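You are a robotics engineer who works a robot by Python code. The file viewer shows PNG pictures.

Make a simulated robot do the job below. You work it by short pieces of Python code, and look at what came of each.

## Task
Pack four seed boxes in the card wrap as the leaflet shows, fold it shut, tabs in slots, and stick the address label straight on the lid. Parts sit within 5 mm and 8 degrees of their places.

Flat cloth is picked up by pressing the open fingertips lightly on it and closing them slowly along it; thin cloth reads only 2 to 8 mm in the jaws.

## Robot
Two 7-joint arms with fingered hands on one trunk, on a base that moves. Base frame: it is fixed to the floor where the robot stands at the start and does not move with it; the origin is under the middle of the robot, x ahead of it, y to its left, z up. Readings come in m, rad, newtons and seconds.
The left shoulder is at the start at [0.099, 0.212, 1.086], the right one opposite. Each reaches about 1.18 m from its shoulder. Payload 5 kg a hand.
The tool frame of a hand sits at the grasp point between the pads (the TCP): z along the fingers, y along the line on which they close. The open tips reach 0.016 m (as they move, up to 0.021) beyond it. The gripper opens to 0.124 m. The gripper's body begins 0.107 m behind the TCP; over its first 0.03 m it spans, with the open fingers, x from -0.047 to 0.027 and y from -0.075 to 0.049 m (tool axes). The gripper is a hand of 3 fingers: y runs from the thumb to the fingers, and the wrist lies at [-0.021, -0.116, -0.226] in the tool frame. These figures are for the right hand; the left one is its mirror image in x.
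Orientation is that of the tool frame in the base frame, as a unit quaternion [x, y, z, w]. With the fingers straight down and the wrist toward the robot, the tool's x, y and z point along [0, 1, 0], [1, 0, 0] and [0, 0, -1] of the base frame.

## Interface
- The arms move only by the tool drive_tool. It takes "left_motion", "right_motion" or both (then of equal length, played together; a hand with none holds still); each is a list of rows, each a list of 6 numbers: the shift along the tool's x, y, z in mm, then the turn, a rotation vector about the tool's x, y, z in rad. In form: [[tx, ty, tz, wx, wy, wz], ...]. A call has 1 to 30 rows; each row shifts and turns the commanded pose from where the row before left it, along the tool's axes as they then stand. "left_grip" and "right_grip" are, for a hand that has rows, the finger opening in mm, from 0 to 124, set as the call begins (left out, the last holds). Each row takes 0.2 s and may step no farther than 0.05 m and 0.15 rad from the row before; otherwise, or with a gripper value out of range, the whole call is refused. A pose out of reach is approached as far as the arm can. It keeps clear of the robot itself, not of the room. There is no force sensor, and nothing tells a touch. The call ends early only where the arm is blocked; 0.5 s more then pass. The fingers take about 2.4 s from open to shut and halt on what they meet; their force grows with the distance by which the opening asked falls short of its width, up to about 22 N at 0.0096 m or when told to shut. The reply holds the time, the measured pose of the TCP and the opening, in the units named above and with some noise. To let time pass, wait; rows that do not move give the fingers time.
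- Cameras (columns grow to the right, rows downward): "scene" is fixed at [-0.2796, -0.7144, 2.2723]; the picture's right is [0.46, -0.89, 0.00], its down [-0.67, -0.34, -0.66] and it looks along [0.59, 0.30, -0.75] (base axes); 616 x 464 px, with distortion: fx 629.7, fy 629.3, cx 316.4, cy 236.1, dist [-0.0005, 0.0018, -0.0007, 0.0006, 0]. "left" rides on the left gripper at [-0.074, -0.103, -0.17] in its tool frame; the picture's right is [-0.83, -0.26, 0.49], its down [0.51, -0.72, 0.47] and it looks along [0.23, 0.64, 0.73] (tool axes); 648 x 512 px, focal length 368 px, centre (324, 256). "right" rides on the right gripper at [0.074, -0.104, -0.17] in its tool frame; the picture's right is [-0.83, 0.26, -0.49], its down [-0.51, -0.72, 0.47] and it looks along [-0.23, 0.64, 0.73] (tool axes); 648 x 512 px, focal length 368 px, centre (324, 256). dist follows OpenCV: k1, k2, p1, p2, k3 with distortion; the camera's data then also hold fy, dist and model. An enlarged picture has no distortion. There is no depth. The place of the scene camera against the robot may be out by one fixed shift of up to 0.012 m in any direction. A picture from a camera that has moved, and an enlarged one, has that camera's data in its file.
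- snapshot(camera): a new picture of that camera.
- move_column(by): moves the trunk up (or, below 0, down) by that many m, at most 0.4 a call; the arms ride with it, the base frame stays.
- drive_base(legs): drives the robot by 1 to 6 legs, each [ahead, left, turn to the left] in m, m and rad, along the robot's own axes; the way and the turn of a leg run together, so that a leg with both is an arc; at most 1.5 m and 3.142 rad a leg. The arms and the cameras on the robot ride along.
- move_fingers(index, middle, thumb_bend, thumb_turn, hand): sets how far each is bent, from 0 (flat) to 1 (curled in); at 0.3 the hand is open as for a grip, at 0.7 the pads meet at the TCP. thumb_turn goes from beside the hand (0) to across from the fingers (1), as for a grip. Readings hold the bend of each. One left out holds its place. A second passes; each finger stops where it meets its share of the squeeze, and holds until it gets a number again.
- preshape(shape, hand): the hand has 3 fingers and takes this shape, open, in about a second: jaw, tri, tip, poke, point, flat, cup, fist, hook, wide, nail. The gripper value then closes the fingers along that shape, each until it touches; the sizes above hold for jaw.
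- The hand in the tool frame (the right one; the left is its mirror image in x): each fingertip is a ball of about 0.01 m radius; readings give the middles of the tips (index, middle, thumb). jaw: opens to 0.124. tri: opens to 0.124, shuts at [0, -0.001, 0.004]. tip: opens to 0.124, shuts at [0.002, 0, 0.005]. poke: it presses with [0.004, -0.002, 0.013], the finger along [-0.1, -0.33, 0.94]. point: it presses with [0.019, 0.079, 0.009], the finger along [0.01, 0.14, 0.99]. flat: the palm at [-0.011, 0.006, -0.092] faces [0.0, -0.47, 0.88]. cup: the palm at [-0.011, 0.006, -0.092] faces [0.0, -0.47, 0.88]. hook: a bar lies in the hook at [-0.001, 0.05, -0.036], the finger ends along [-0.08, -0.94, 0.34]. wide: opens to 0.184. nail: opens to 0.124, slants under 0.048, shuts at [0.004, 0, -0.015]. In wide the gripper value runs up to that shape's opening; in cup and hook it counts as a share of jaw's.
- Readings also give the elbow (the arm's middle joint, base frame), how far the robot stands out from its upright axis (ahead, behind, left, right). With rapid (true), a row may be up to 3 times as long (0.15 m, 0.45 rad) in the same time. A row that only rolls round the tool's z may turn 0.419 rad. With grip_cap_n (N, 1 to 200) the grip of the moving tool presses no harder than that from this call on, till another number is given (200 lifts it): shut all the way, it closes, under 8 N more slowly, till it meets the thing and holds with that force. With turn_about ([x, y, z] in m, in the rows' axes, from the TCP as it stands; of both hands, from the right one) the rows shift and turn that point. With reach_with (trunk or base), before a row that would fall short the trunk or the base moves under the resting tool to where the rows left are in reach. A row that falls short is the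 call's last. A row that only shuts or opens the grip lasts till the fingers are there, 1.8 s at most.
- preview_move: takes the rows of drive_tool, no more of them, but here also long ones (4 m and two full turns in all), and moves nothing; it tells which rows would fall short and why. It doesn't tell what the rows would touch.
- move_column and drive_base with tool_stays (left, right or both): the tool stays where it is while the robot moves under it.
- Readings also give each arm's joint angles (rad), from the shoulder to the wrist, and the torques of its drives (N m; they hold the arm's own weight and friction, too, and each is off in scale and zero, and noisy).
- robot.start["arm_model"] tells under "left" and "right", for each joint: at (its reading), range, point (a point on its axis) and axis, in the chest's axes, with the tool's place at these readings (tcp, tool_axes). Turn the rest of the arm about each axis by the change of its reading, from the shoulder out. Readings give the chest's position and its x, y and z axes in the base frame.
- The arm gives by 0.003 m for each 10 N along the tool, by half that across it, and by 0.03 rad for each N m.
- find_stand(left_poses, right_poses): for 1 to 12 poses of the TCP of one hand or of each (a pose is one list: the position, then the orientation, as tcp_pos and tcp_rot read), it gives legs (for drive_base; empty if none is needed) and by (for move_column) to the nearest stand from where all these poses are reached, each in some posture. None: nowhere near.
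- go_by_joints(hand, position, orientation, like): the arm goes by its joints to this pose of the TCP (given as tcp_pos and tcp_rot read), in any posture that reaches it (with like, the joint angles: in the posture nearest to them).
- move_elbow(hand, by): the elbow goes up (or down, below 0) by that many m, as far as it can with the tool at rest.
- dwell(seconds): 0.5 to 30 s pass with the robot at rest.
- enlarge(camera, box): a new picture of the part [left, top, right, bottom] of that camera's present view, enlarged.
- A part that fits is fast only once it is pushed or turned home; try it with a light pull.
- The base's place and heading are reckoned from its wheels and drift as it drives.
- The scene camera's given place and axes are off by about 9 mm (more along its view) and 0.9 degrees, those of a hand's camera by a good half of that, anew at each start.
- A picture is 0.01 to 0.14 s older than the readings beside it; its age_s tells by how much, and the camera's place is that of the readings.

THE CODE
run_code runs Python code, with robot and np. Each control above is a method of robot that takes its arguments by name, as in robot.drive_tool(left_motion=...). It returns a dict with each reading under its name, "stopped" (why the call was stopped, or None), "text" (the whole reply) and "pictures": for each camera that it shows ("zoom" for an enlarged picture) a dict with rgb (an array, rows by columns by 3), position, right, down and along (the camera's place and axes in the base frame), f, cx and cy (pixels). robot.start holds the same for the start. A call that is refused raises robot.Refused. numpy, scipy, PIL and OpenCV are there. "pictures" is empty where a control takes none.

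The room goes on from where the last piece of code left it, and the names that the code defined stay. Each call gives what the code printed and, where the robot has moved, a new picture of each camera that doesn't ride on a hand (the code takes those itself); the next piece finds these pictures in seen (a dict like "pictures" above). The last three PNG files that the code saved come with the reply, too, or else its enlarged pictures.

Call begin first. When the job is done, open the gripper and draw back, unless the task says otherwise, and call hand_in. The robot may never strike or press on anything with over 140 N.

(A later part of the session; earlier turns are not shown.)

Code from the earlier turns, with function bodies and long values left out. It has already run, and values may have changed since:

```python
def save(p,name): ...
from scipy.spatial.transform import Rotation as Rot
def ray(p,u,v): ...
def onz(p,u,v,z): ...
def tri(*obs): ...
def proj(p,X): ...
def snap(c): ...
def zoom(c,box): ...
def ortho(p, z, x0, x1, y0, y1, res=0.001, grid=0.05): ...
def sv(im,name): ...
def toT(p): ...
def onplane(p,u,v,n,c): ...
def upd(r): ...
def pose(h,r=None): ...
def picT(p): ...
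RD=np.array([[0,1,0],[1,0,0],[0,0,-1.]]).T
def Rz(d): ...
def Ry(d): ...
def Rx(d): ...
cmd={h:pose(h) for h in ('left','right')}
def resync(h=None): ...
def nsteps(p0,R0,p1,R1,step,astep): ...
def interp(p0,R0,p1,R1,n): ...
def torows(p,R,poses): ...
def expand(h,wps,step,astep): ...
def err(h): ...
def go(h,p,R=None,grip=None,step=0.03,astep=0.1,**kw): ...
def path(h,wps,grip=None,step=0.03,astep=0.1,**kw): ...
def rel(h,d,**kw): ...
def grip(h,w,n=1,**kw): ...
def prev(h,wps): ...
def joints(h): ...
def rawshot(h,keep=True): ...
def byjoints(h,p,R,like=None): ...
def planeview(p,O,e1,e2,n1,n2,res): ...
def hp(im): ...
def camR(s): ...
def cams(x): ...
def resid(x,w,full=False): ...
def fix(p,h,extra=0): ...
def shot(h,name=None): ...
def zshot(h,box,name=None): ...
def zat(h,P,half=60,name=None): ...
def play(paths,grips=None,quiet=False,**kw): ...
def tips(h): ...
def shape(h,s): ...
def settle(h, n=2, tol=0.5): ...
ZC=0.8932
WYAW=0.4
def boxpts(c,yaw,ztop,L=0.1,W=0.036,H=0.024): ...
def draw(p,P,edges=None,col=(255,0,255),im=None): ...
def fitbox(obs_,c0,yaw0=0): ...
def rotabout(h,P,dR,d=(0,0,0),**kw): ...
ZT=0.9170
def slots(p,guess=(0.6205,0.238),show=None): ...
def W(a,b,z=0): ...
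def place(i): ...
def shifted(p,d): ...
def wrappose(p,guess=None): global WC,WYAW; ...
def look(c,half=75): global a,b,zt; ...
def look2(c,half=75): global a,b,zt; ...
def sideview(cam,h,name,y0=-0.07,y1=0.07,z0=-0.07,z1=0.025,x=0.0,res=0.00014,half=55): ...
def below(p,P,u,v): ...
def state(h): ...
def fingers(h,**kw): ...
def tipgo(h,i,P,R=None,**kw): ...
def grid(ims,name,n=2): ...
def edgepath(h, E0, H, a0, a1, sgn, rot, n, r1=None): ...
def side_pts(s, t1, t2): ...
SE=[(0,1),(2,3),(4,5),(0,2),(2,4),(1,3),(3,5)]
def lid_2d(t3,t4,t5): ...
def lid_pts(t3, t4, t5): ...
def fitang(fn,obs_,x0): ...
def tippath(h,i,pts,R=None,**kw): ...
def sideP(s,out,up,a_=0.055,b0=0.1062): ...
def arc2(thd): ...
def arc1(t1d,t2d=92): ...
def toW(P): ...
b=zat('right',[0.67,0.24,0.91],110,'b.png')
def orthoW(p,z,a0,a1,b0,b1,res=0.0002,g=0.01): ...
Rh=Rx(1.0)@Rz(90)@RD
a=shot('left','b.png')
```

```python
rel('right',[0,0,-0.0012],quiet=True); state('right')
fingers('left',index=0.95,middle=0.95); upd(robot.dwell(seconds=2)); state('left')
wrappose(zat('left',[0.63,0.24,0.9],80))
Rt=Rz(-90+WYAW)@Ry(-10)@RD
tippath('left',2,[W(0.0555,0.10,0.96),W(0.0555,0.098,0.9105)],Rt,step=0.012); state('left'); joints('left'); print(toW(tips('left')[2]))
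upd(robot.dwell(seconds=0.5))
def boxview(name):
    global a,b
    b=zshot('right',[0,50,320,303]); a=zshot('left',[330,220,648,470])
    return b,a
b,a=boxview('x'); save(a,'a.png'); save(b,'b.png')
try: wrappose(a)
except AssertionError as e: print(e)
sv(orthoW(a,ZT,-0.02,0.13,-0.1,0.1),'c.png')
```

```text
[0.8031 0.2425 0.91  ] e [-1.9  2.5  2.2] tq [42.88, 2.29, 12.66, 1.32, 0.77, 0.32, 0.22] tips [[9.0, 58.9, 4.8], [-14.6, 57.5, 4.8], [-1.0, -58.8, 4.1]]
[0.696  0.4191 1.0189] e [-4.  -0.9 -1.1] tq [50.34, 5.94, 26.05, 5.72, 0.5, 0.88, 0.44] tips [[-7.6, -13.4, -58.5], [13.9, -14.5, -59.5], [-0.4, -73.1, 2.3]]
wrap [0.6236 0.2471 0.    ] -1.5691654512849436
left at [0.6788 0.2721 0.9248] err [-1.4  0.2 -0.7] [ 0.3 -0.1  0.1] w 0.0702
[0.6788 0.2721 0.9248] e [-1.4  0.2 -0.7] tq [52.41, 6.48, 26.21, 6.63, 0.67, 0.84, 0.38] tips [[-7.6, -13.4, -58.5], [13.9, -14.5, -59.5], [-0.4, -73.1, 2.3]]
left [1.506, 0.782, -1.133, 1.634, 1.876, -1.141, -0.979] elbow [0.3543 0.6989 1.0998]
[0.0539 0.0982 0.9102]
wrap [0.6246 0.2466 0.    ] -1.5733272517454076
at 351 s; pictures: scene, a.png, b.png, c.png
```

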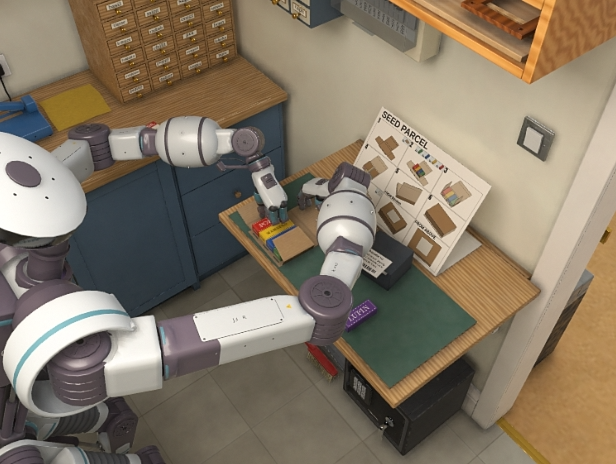

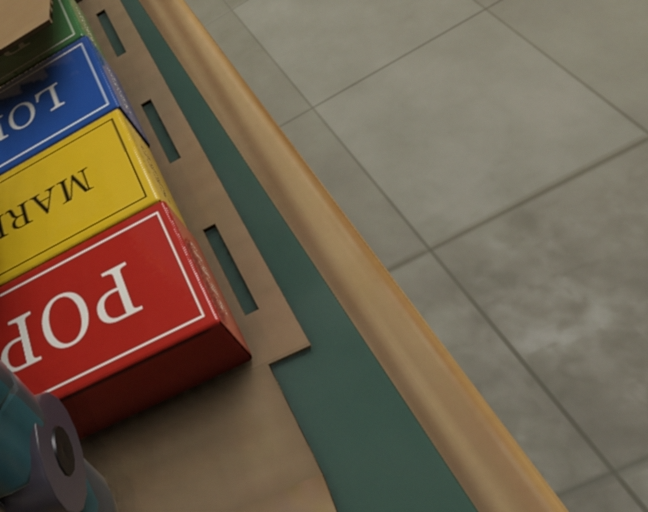

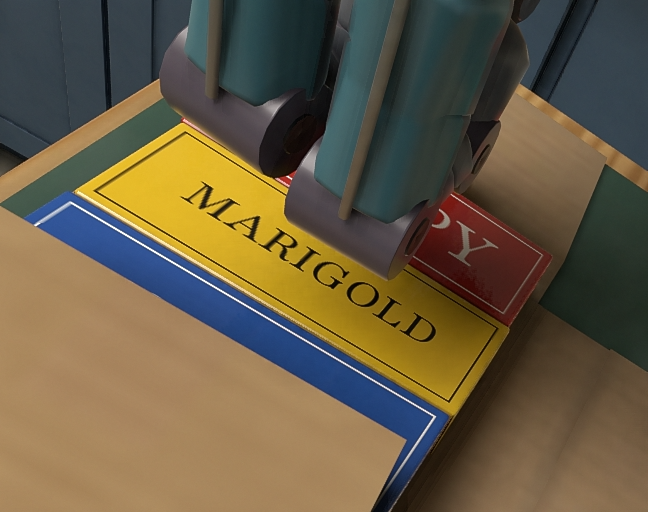

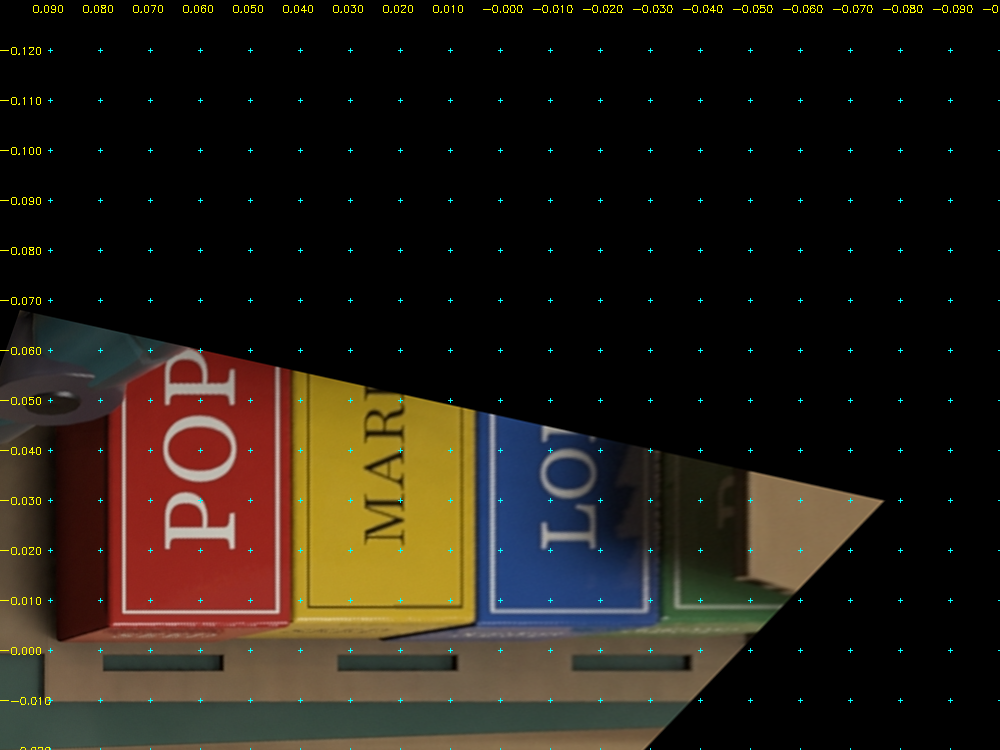

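```python
def seam():
    a=zshot('left',[300,200,560,440]); wrappose(a)
    im=orthoW(a,ZT,0.012,0.020,-0.02,0.02,0.0001,0).astype(float).mean(0); d=im[:,0]-im[:,2]
    i=np.where(d>0.5*(d[:50].mean()+d[-50:].mean()))[0].max(); s=0.02-i*0.0001; print('seam',s,'thumb',toW(tips('left')[2])); return s,a
seam()
rel('left',Rz(WYAW)@[0.001,-0.012,0],step=0.002,quiet=True); s,a=seam()
if s>0.001:
    rel('left',Rz(WYAW)@[0,-(s-0.0005),0],step=0.001,quiet=True); s,a=seam()
sv(orthoW(a,ZT,-0.02,0.13,-0.1,0.1),'a.png'); zshot('right',[0,50,320,303],'b.png')
```

```text
wrap [0.6246 0.2465 0.    ] -1.5640190770954423
seam 0.0051 thumb [0.053  0.0988 0.9106]
wrap [0.6238 0.2469 0.    ] -1.5660656023741104
seam 0.0034999999999999996 thumb [0.0556 0.0873 0.9106]
wrap [0.6241 0.2475 0.    ] -1.5596168999360134
seam 0.000899999999999998 thumb [0.0562 0.0839 0.9074]
at 354 s; pictures: scene, a.png, b.png
```

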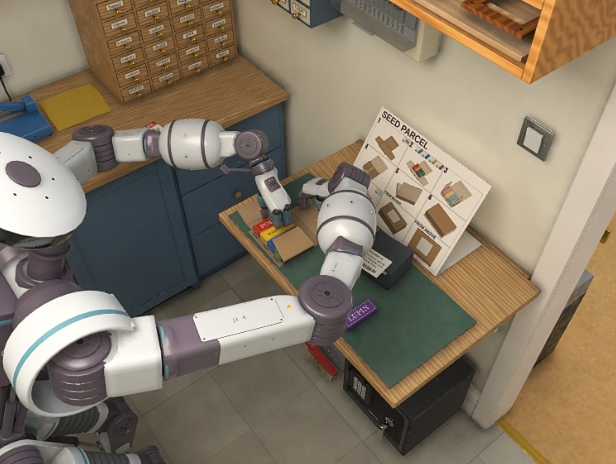

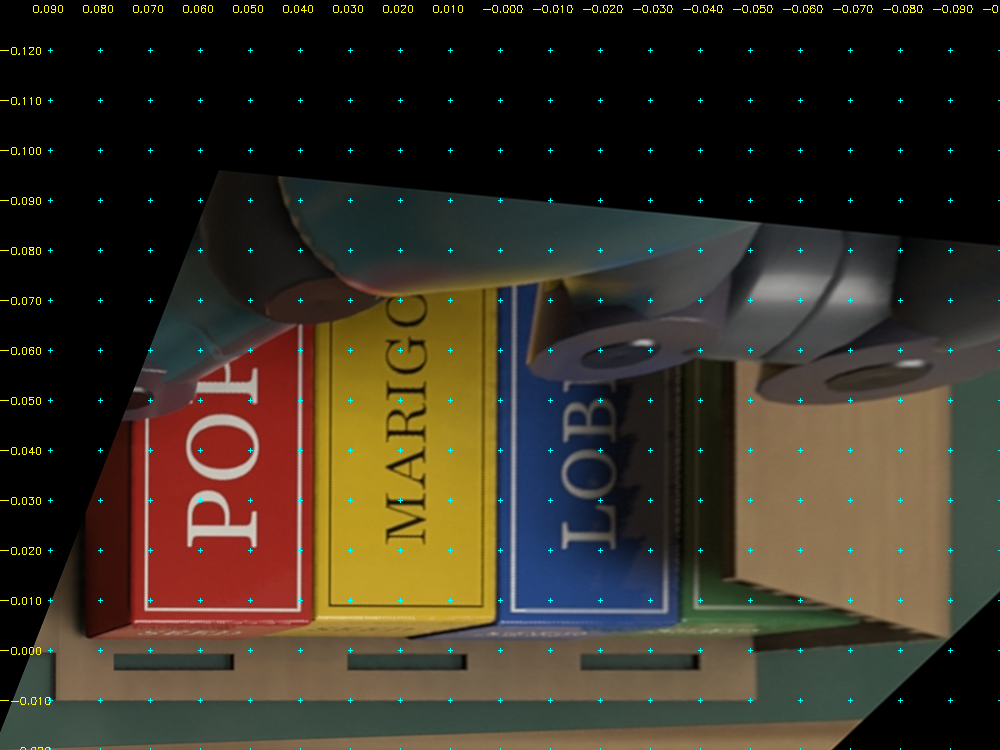

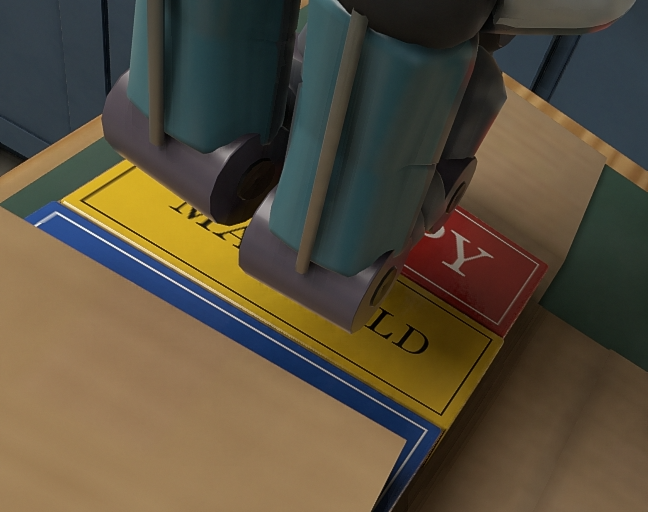

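```python
rel('left',Rz(WYAW)@[0,-0.0008,0],quiet=True); s,a=seam()
rel('left',[0,0.015,0.002],step=0.008,quiet=True)
Rn=Rz(-90+WYAW)@Ry(6)@RD
go('left',[0.68,0.40,0.99],Rn)
shape('left','nail'); grip('left',44); upd(robot.dwell(seconds=2.0)); state('left')
fingers('left',index=0.95); upd(robot.dwell(seconds=1.5)); state('left')
tipgo('left',2,W(0.0555,0.197,0.925)); state('left'); print(toW(tips('left')[2]))
a=shot('left','a.png'); b=zshot('right',[140,20,340,180],'b.png')
```

```text
wrap [0.6241 0.2474 0.    ] -1.5854222177282238
seam 0.0005000000000000004 thumb [0.056  0.0826 0.9081]
left at [0.6795 0.4009 0.9894] err [-0.5  0.9 -0.6] [-0.1  0.   0.2] w 0.0705
left at [0.6797 0.4007 0.9898] err [-0.3  0.7 -0.2] [-0.1  0.   0.2] w 0.0493
[0.6797 0.4007 0.9898] e [-0.3  0.7 -0.2] tq [51.52, 4.62, 26.16, 5.98, 0.44, 0.79, 0.18] tips [[-3.1, 31.6, -13.4], [12.7, -3.9, -57.3], [-1.6, -33.2, -17.0]]
[0.6797 0.4007 0.9898] e [-0.3  0.7 -0.2] tq [50.95, 5.22, 27.18, 5.51, 0.48, 0.73, 0.37] tips [[-7.5, -14.9, -59.8], [12.7, -3.9, -57.3], [-3.5, -32.9, -17.1]]
left at [0.6878 0.4117 0.9044] err [ 0.1 -0.  -0.2] [-0.2  0.2  0.2] w 0.0323
[0.6878 0.4117 0.9044] e [ 0.1 -0.  -0.2] tq [50.25, 6.26, 26.11, 5.78, 0.47, 0.72, 0.22] tips [[-7.5, -14.9, -59.8], [12.7, -3.9, -57.3], [-2.2, -32.7, -17.3]]
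[0.0569 0.1968 0.9249]
at 365 s; pictures: scene, a.png, b.png
```

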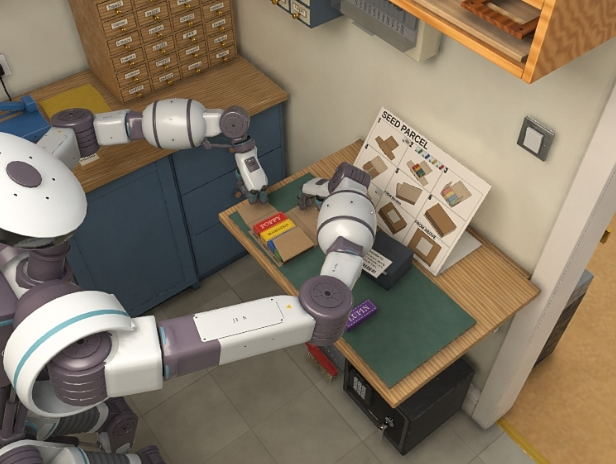

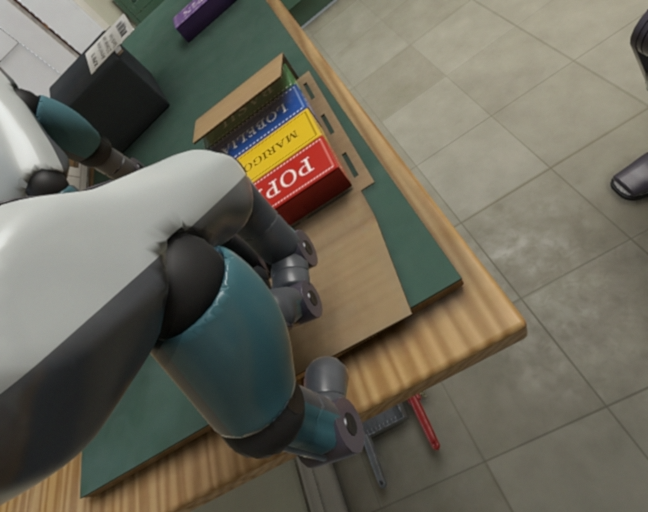

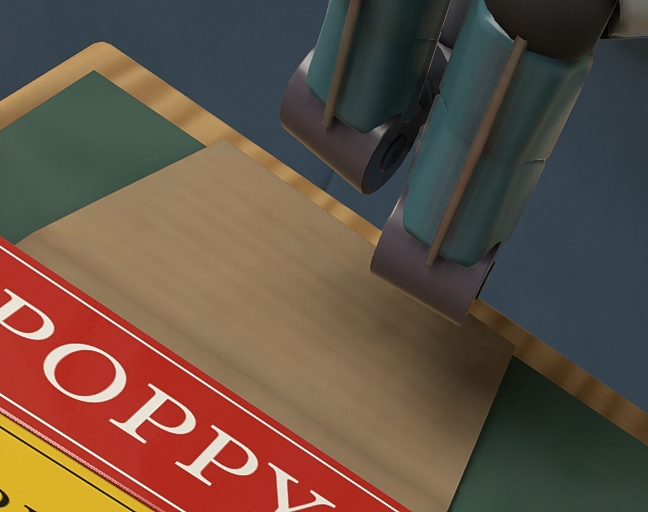

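```python
print(toW(onz(a,411,314,ZC)),toW(onz(a,296,371,ZC)))
ims=[]
for P in (W(0.0555,0.195,0.9008),W(0.0555,0.185,0.9008),W(0.0555,0.183,0.904),W(0.0555,0.1825,0.909),W(0.0555,0.181,0.917)):
    tipgo('left',2,P,step=0.003,quiet=True); state('left'); print(toW(tips('left')[2]))
    z=zshot('left',[270,270,440,404]); ims.append(np.asarray(z['rgb']).astype(np.uint8))
grid(ims[1:],'a.png'); b=zshot('right',[140,20,340,180],'b.png')
```

```text
[0.0098 0.1775 0.8932] [0.0876 0.1754 0.8932]
[0.6864 0.4076 0.8777] e [ 0.1 -2.4 -2.5] tq [51.58, 6.92, 25.57, 6.93, 0.56, 0.58, 0.41] tips [[-7.5, -14.9, -59.8], [12.7, -3.9, -57.3], [-2.2, -32.7, -17.3]]
[0.0556 0.1926 0.8983]
[0.6862 0.3987 0.8803] e [ 0.2 -1.3  0.1] tq [51.95, 5.82, 26.26, 7.2, 0.62, 0.89, 0.41] tips [[-7.5, -14.9, -59.8], [12.7, -3.9, -57.3], [-1.6, -33.7, -15.7]]
[0.0562 0.1849 0.8994]
[0.6853 0.3942 0.885 ] e [-0.1 -2.6  0.1] tq [52.13, 6.11, 26.52, 6.64, 0.78, 0.79, 0.4] tips [[-7.5, -14.9, -59.8], [12.7, -3.9, -57.3], [-1.6, -33.7, -15.7]]
[0.0554 0.1804 0.9041]
[0.6851 0.3946 0.8892] e [-0.2 -1.8 -0.7] tq [51.67, 4.07, 27.01, 7.19, 0.61, 0.94, 0.32] tips [[-7.5, -14.9, -59.8], [12.7, -3.9, -57.3], [-2.8, -34.7, -16.2]]
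[0.054  0.1817 0.9089]
[0.6858 0.3927 0.8974] e [-0.6 -1.2  0.1] tq [52.18, 5.3, 26.22, 7.13, 0.75, 1.02, 0.19] tips [[-7.5, -14.9, -59.8], [12.7, -3.9, -57.3], [-2.8, -34.7, -16.2]]
[0.0547 0.1798 0.9171]
at 371 s; pictures: scene, a.png, b.png
```

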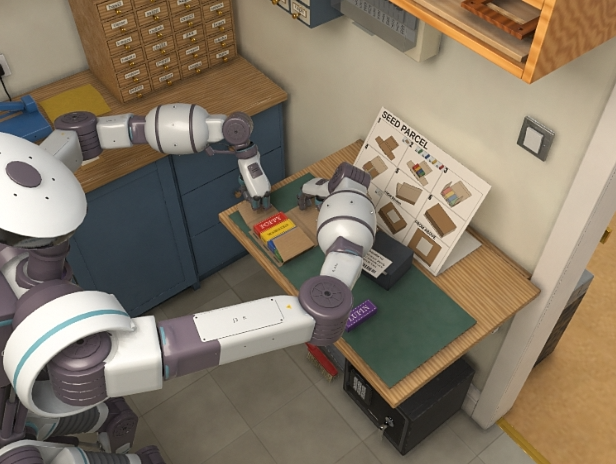

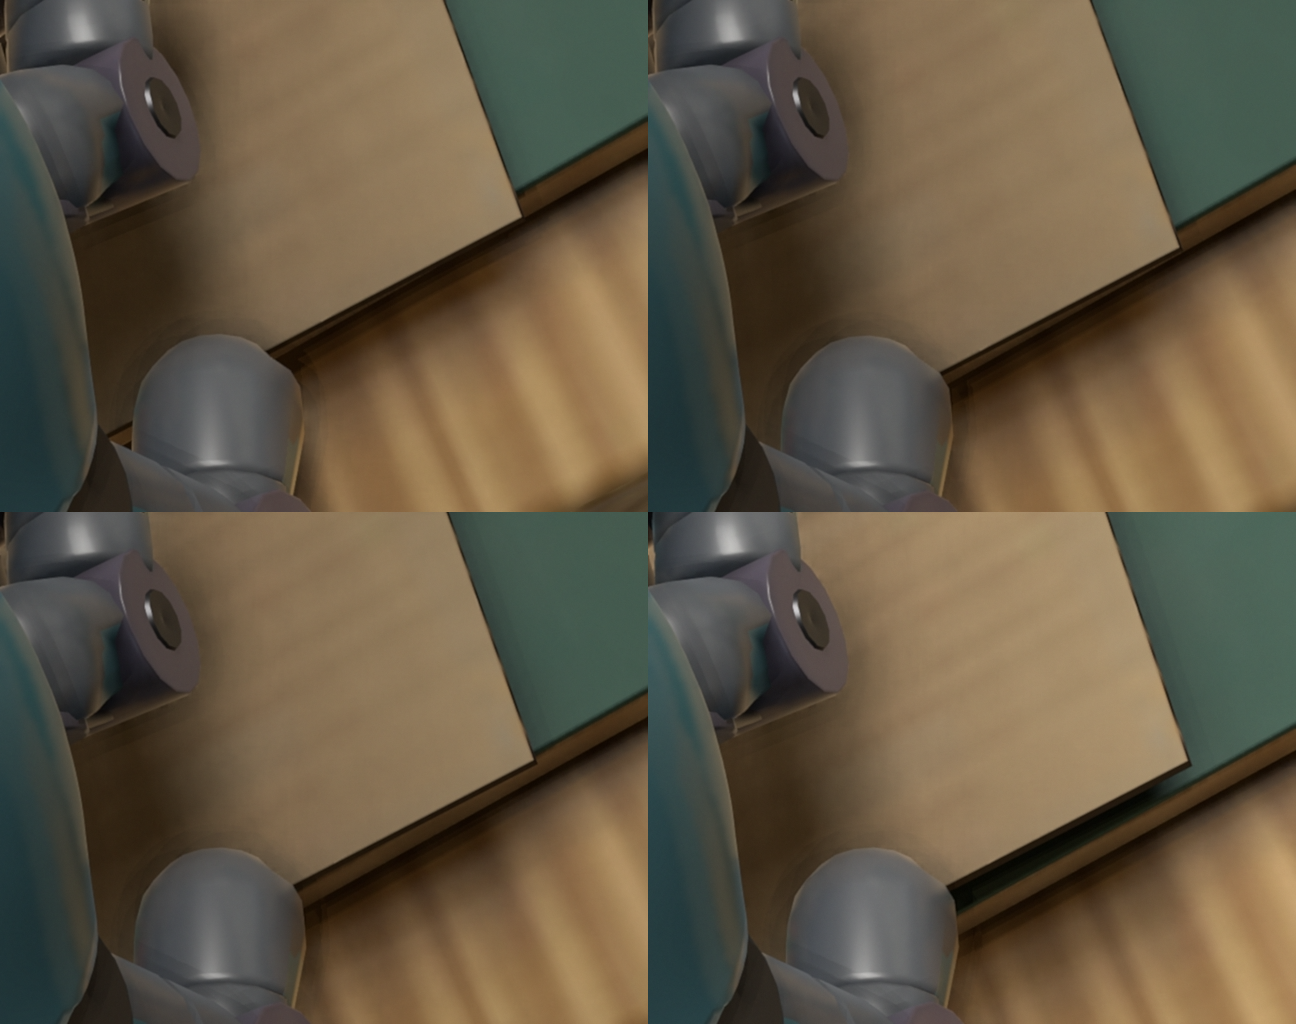

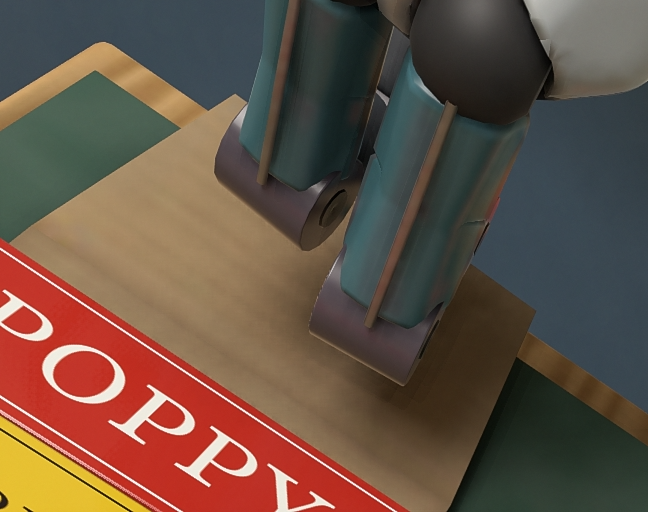

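```python
def carry(h,E0,Es,rots,axis):
    p0,R0=cmd[h]; out=[]
    for E,rt in zip(Es,rots):
        dR=Rot.from_rotvec(np.array(axis)*np.radians(rt)).as_matrix(); out.append((E+dR@(p0-E0),dR@R0))
    return out
ax=Rz(WYAW)@[1,0,0]
angs=np.linspace(11.6,74,20)
Es=[sideP(1,70.2*np.cos(t),70.2*np.sin(t)) for t in np.radians(angs)]
ps=carry('left',Es[0],Es,np.linspace(0,29,20),ax)
play({'left':ps[1:11]}); state('left'); zshot('left',[220,230,460,420],'a.png')
play({'left':ps[11:]}); state('left'); zshot('left',[220,230,460,420],'b.png')
rel('left',[0,0.02,0.003],step=0.004); upd(robot.dwell(seconds=0.5))
go('left',[0.67,0.42,1.02],Rz(-90)@RD)
shape('left','jaw'); grip('left',124); upd(robot.dwell(seconds=0.5))
fingers('left',index=0.95,middle=0.95); upd(robot.dwell(seconds=4)); fingers('left',index=0.95,middle=0.95); upd(robot.dwell(seconds=2)); state('left')
b=zshot('right',[80,0,360,220],'c.png')
```

```text
left at [0.6864 0.3784 0.926 ] err [ 0.4 -0.3  0.4] [-0.  -0.5  0.2] w 0.0338
[0.6864 0.3784 0.926 ] e [ 0.4 -0.3  0.4] tq [52.08, 1.6, 24.34, 5.96, 0.36, 1.11, 0.33] tips [[-7.5, -14.9, -59.8], [12.7, -3.9, -57.3], [-2.5, -34.7, -16.0]]
left at [0.684  0.3509 0.9402] err [-1.3 -1.5  1.4] [ 0.1 -0.5  0.2] w 0.0333
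[0.684  0.3509 0.9402] e [-1.3 -1.5  1.4] tq [53.86, 1.35, 24.34, 5.43, -0.07, 0.66, 0.25] tips [[-7.5, -14.9, -59.8], [12.7, -3.9, -57.3], [-2.3, -35.2, -15.8]]
left at [0.6843 0.3697 0.9406] err [-1.  -2.7 -1.2] [ 0.1 -0.4  0.2] w 0.0327
left at [0.6693 0.4184 1.0204] err [-0.7 -1.6  0.4] [ 0.3 -0.2  0.3] w 0.0324
left at [0.6683 0.419  1.0217] err [-1.7 -1.   1.7] [ 0.2 -0.2  0.3] w 0.1183
[0.6682 0.4191 1.0217] e [-1.8 -0.9  1.7] tq [48.25, 5.81, 26.07, 5.46, 0.61, 0.75, 0.22] tips [[-8.1, -15.1, -59.5], [13.2, -13.5, -58.9], [0.3, -71.6, 2.3]]
at 390 s; pictures: scene, a.png, b.png, c.png
```

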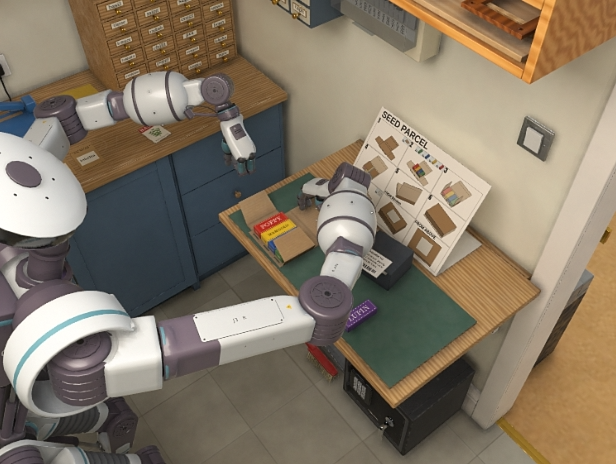

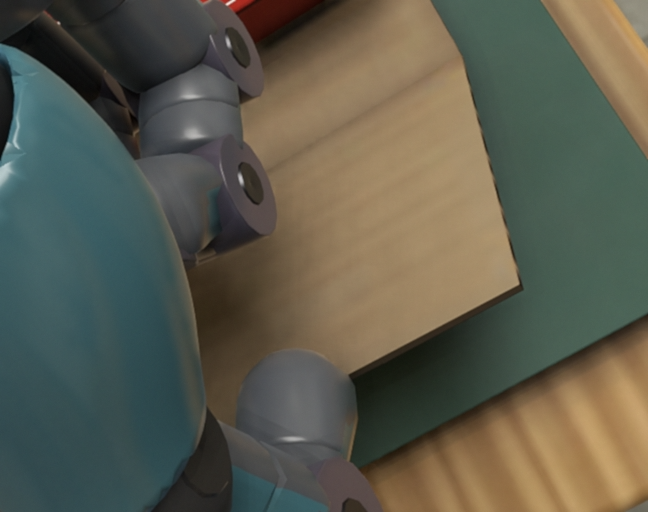

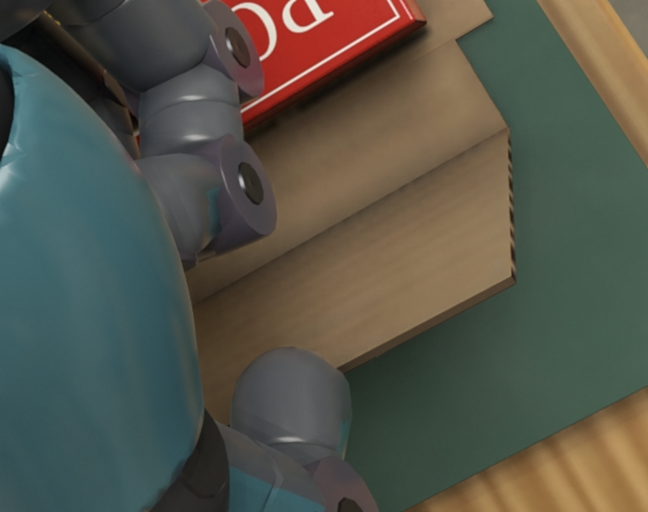

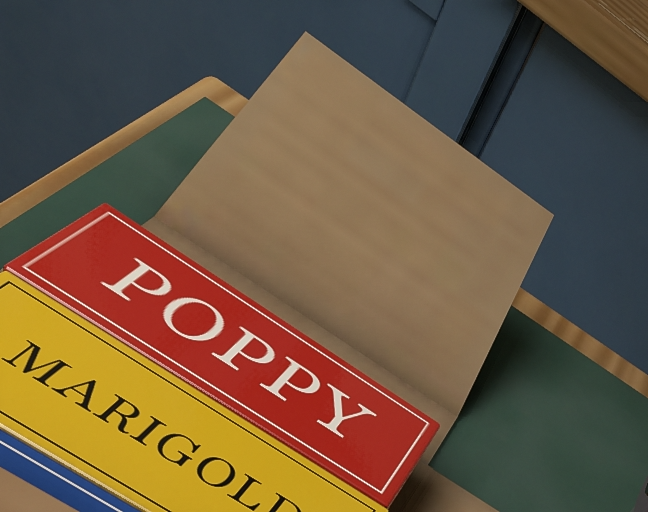

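```python
a=zat('left',[0.65,0.28,0.9],100,'a.png'); wrappose(a)
q=fitang(lambda *t:side_pts(1,*t),[(b,4,(306,31)),(b,5,(554,216)),(b,3,(458,417))],[0,40])
Rs=Rz(-90+WYAW)@RD
t0=q.sum()
tippath('left',2,[sideP(1,78,95),sideP(1,76,71.5*np.sin(np.radians(t0))-6)],Rs,step=0.015)
tippath('left',2,[sideP(1,*arc2(t)) for t in np.linspace(t0,100,13)],step=0.006); state('left')
a=zshot('left',[200,240,540,508],'b.png'); b=shot('right','c.png')
```

```text
wrap [0.6248 0.2441 0.    ] -1.1417691125282012
angles [ 6.3508 34.8867] res mm [-0.2  0.1 -0.2 -0.2 -0.3 -0.4]
left at [0.6804 0.352  0.9356] err [-1.2 -1.6 -0.3] [ 0.4 -0.2  0.4] w 0.0698
left at [0.6804 0.2753 0.959 ] err [ 0.2 -2.4 -0.7] [ 0.3 -0.3  0.4] w 0.0697
[0.6804 0.2753 0.959 ] e [ 0.2 -2.4 -0.7] tq [52.14, 4.37, 26.08, 4.8, 0.42, 1.06, 0.39] tips [[-8.1, -15.1, -59.5], [13.2, -13.5, -58.9], [0.2, -73.2, 2.1]]
at 397 s; pictures: scene, a.png, b.png, c.png
```

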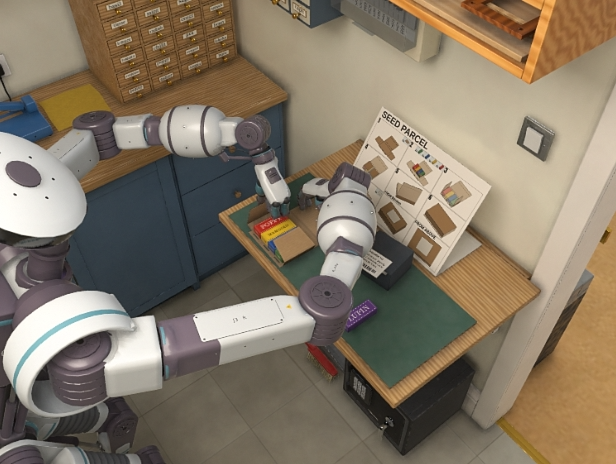

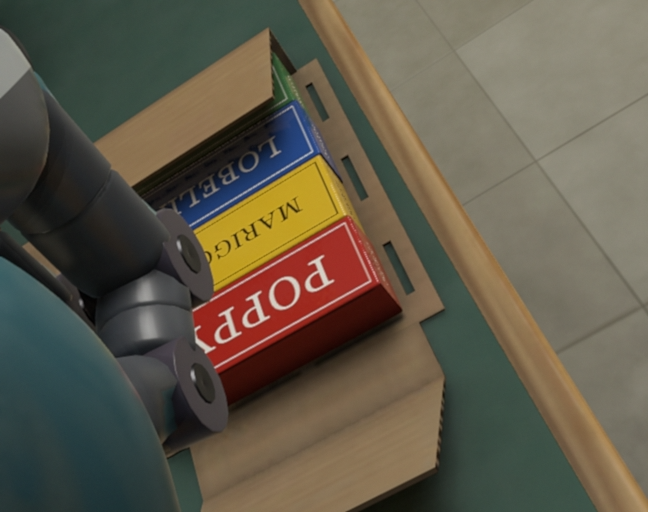

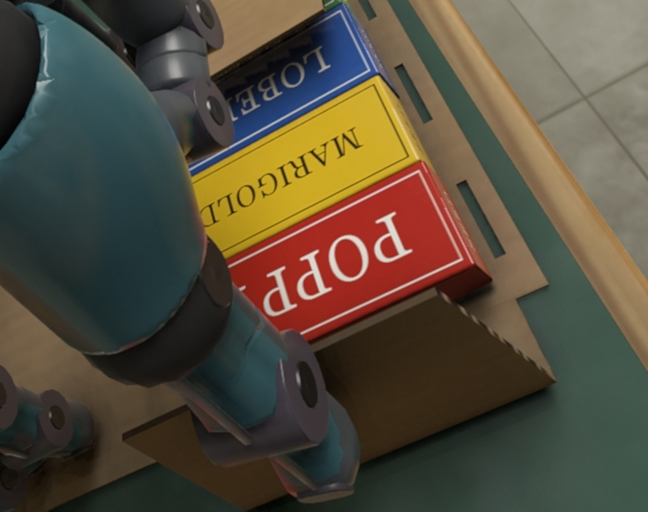

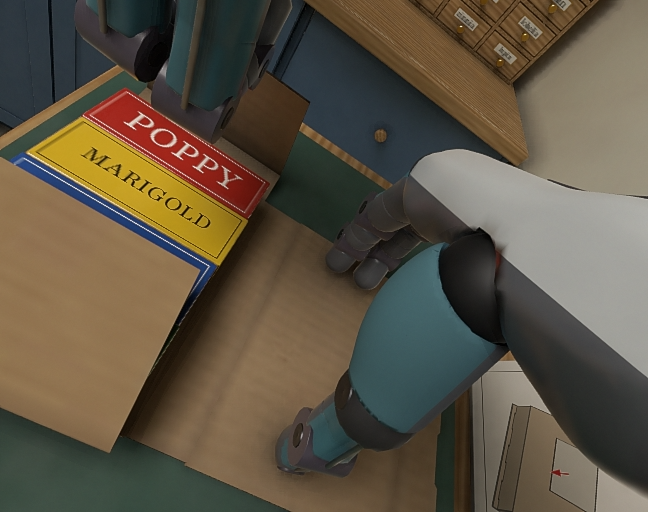

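```python
print(toW(onz(a,481,219,ZC)))
q=fitang(lambda *t:side_pts(1,*t),[(a,4,(437,288)),(a,2,(556,380)),(a,5,(123,434)),(b,5,(310,102)),(b,3,(281,174))],[15,85])
def ball(t1,t2,x_):
    t1r,ab=np.radians([t1,t1+t2]); return 26.2*(np.cos(t1r)-1)+x_*np.cos(ab)+11.4*np.sin(ab), 26.2*np.sin(t1r)+x_*np.sin(ab)-11.4*np.cos(ab)
t2=min(q[1],84)
pts=[ball(q[0]-12,t2-14,60),ball(q[0]-12,t2-14,33)]+[ball(t1,t2,x_) for t1,x_ in zip(np.linspace(q[0],55,8),np.linspace(35,56,8))]
print(np.round(pts,1))
tippath('left',2,[sideP(1,*p_) for p_ in pts],step=0.008); state('left')
a=zshot('left',[200,240,540,508],'b.png'); b=shot('right','c.png')
```

```text
[-0.0007  0.0534  0.8932]
angles [19.1114 83.8152] res mm [-1.6  0.4 -0.8  0.9 -2.8  1.2 -0.8  1.2 -0.7  1.2]
[[ 24.5  59.1]
 [ 18.4  32.8]
 [  1.8  45.2]
 [ -3.2  50.4]
 [ -9.   55. ]
 [-15.4  59. ]
 [-22.4  62.2]
 [-29.8  64.6]
 [-37.7  66.2]
 [-45.8  66.9]]
left at [0.6805 0.2293 0.9602] err [ 1.2 -1.  -1.3] [ 0.4 -0.2  0.4] w 0.0697
[0.6805 0.2293 0.9602] e [ 1.2 -1.  -1.3] tq [53.4, 2.96, 27.13, 6.88, 0.56, 0.95, 0.29] tips [[-8.1, -15.1, -59.5], [13.2, -13.5, -58.9], [0.2, -73.2, 2.1]]
at 401 s; pictures: scene, b.png, c.png
```

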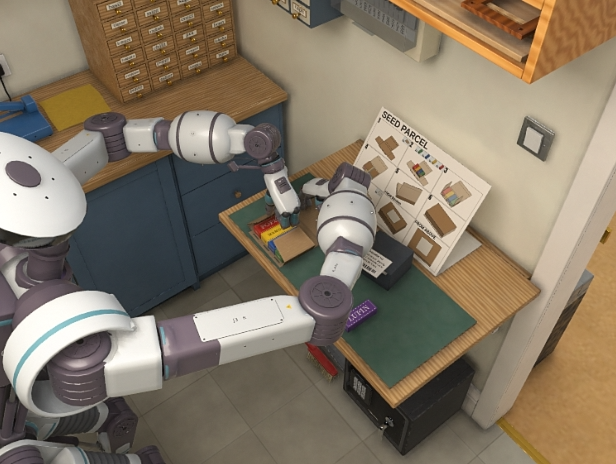

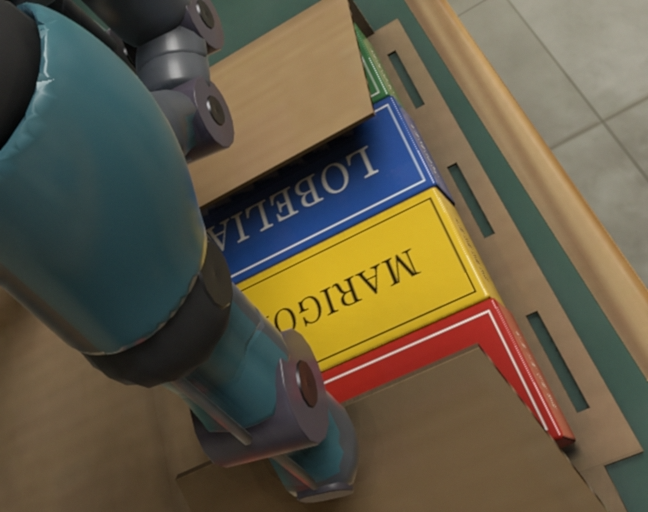

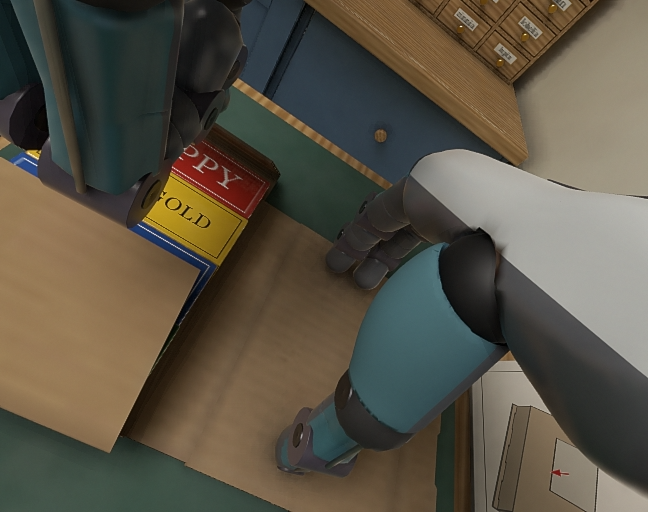

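```python
q=fitang(lambda *t:side_pts(1,*t),[(a,4,(478,347)),(a,5,(176,477))],[50,85])
z=zshot('right',[190,100,320,220]); sv(draw(z,side_pts(1,*q),SE),'a.png')
```

```text
angles [ 13.9527 124.3793] res mm [-0.1 -0.4  0.1  0.3]
at 401 s; pictures: a.png
```

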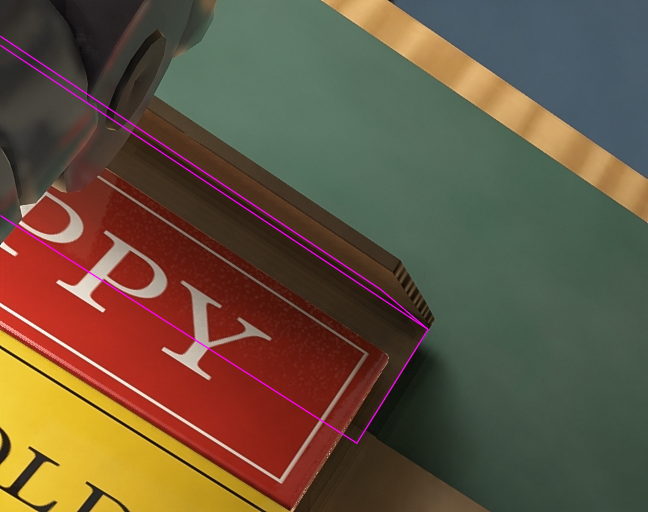

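```python
q=fitang(lambda *t:side_pts(1,*t),[(a,4,(478,347)),(a,5,(176,477)),(z,5,(401,260)),(z,3,(433,322))],[50,85])
print(toW(tri((a,176,477),(z,401,260))[0]), toW(tips('left')[2]))
sv(draw(z,side_pts(1,*q),SE),'a.png'); sv(draw(a,side_pts(1,*q),SE),'b.png')
save(zoom('scene',[235,190,325,270]),'c.png')
```

```text
angles [ 18.2115 118.6032] res mm [-0.6 -0.1 -1.9  1.3 -1.1  1.1 -0.4  0.3]
[0.0996 0.0538 0.9505] [0.0558 0.0595 0.9586]
at 401 s; pictures: a.png, b.png, c.png
```

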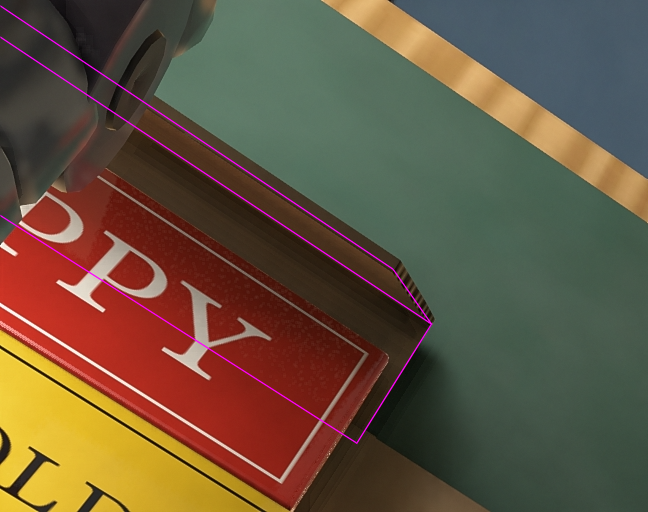

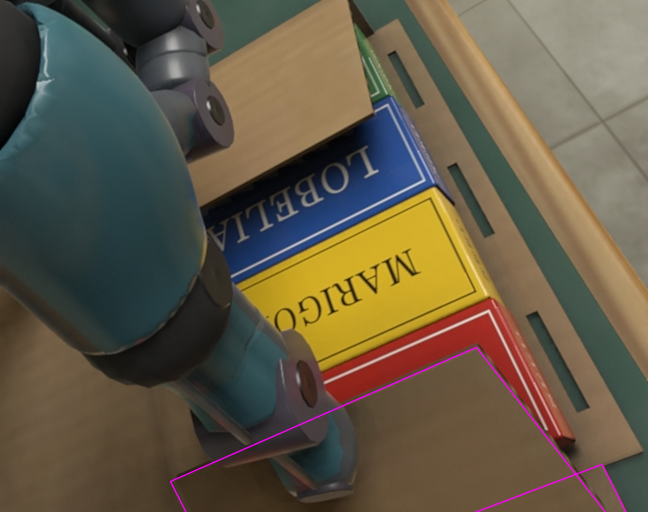

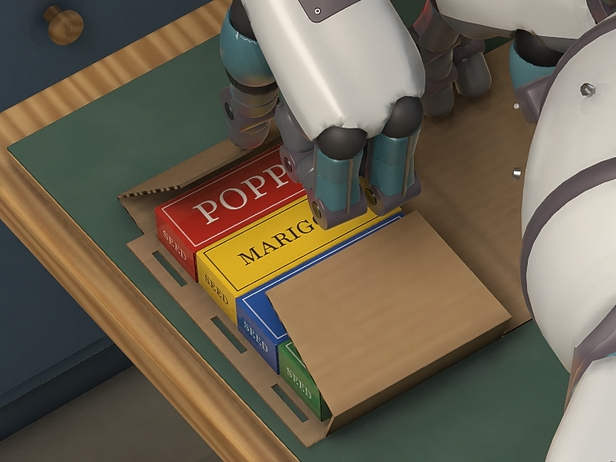

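```python
tippath('left',2,[sideP(1,-30,68),sideP(1,-10,70),sideP(1,22,70),sideP(1,40,110)],step=0.01)
go('left',[0.68,0.352,1.02],Rs)
shape('left','jaw'); upd(robot.dwell(seconds=1.5)); grip('left',40); upd(robot.dwell(seconds=1.0)); state('left')
a=zshot('left',[250,150,560,450],'a.png'); z=zshot('right',[100,0,360,220],'b.png'); wrappose(a)
```

```text
left at [0.6809 0.314  1.0037] err [-0.1 -2.  -0.9] [ 0.2 -0.2 -0.1] w 0.0696
left at [0.6804 0.3498 1.0197] err [ 0.4 -2.2 -0.3] [ 0.1 -0.3 -0.1] w 0.0696
left at [0.6807 0.3496 1.0194] err [ 0.7 -2.4 -0.6] [ 0.2 -0.3  0. ] w 0.0389
[0.6807 0.3496 1.0194] e [ 0.7 -2.4 -0.6] tq [51.65, 4.38, 25.7, 5.48, 0.55, 0.9, 0.38] tips [[-7.6, 29.3, 5.1], [15.6, 30.0, 4.7], [-0.6, -30.7, 2.8]]
wrap [0.6239 0.2449 0.    ] -1.1287696597947974
at 410 s; pictures: scene, a.png, b.png
```

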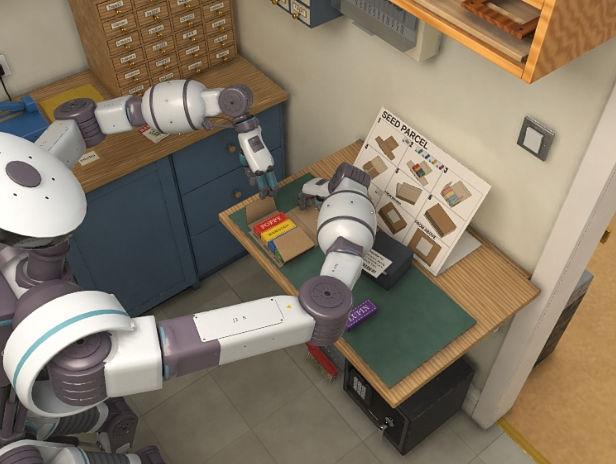

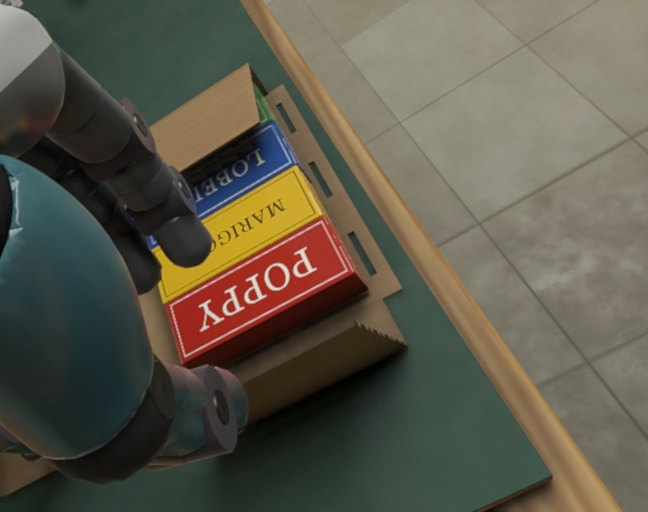

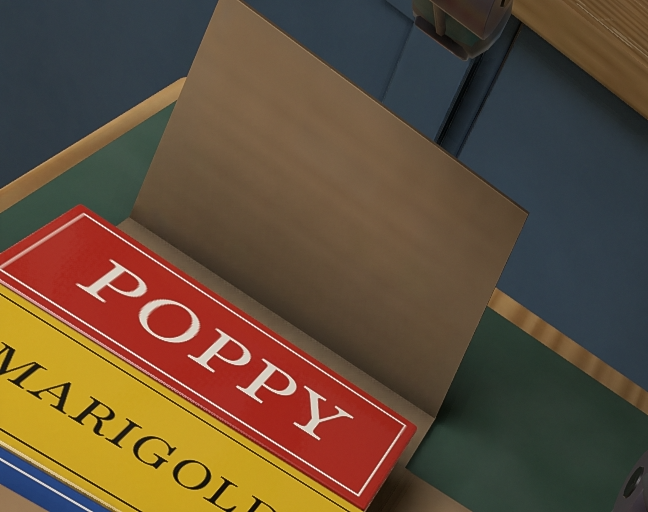

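```python
q=fitang(lambda *t:side_pts(1,*t),[(a,4,(357,322)),(a,2,(407,345)),(z,5,(528,212)),(z,3,(435,417)),(z,2,(130,218))],[3,90])
def pinchpose(s,t1,t2,x_=52):
    t1r,ab=np.radians([t1,t1+t2]); P=sideP(s,26.2*(np.cos(t1r)-1)+x_*np.cos(ab),26.2*np.sin(t1r)+x_*np.sin(ab))
    R=Rz(-90*s+WYAW)@Ry(t1+t2-90)@RD
    return P-R@[0.002*s,0,0.004],R
p_,R_=pinchpose(1,*q)
path('left',[(p_+[0,0.002,0.04],R_),(p_+[0,0.002,0],R_)],step=0.012)
r=grip('left',0,grip_cap_n=15); upd(robot.dwell(seconds=1.0)); state('left')
a=zshot('left',[250,240,560,490],'a.png'); z=zshot('right',[100,0,360,220],'b.png')
```

```text
angles [ 4.2238 78.2038] res mm [-1.   0.8 -0.2  0.  -0.9  0.1 -1.   0.  -1.3 -1.1]
left at [0.6775 0.3595 0.9486] err [-1.6  0.2 -1.3] [ 0.2 -0.  -0.1] w 0.0392
left at [0.6774 0.3594 0.9488] err [-1.7  0.1 -1.1] [ 0.2 -0.1 -0. ] w 0.0016
[0.6772 0.3594 0.9489] e [-1.9  0.1 -1. ] tq [49.89, 7.95, 27.44, 6.63, 0.39, 0.92, 0.16] tips [[-6.7, 5.1, 5.1], [16.6, 6.0, 4.5], [0.0, -13.1, 3.4]]
at 415 s; pictures: scene, a.png, b.png
```

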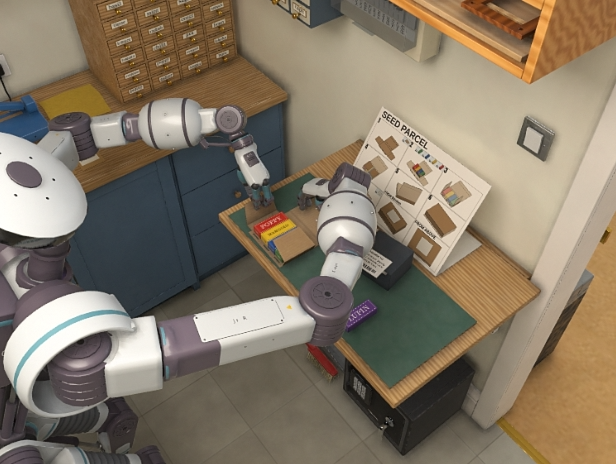

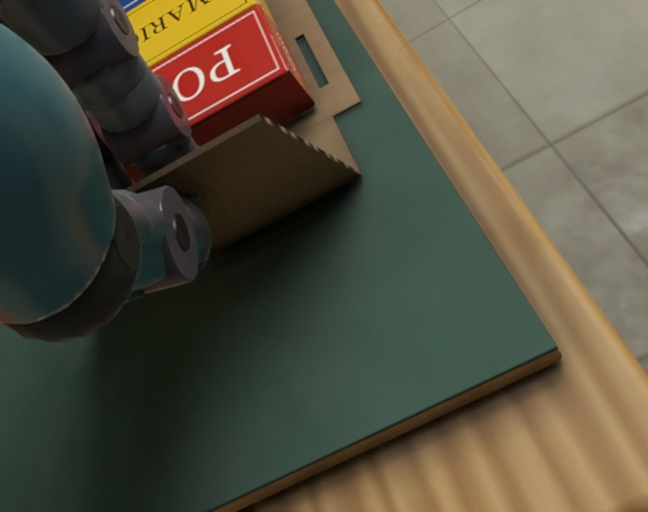

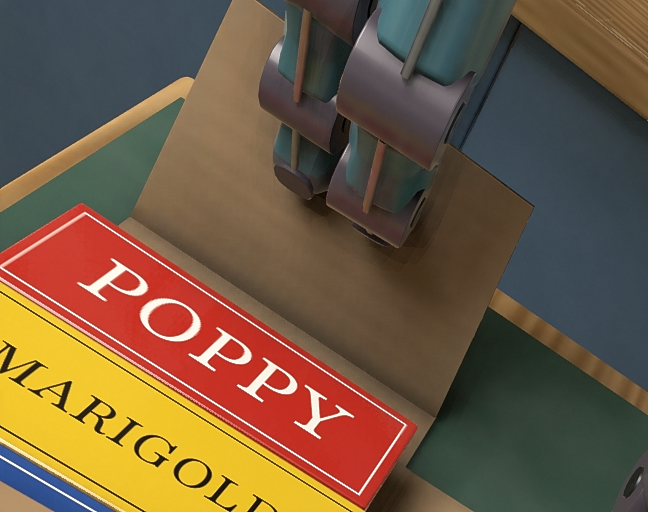

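```python
ps=[pinchpose(1,t1,t2) for t1,t2 in zip(np.linspace(q[0],34,8),np.linspace(q[1],76,8))]
path('left',ps[1:],step=0.01); state('left')
a=zshot('left',[250,200,560,450],'a.png'); z=zshot('right',[60,0,360,260],'b.png'); save(zoom('scene',[235,190,325,270]),'c.png')
```

```text
left at [0.6793 0.3257 0.9584] err [ 0.9 -0.6 -1.4] [ 0.3 -0.1 -0.1] w 0.0004
[0.6793 0.3257 0.9584] e [ 0.9 -0.6 -1.4] tq [55.94, 2.22, 27.71, 6.14, 0.36, 0.83, 0.21] tips [[-7.1, 3.4, 3.6], [16.6, 6.0, 4.5], [0.3, -11.6, 3.3]]
at 417 s; pictures: scene, a.png, b.png, c.png
```

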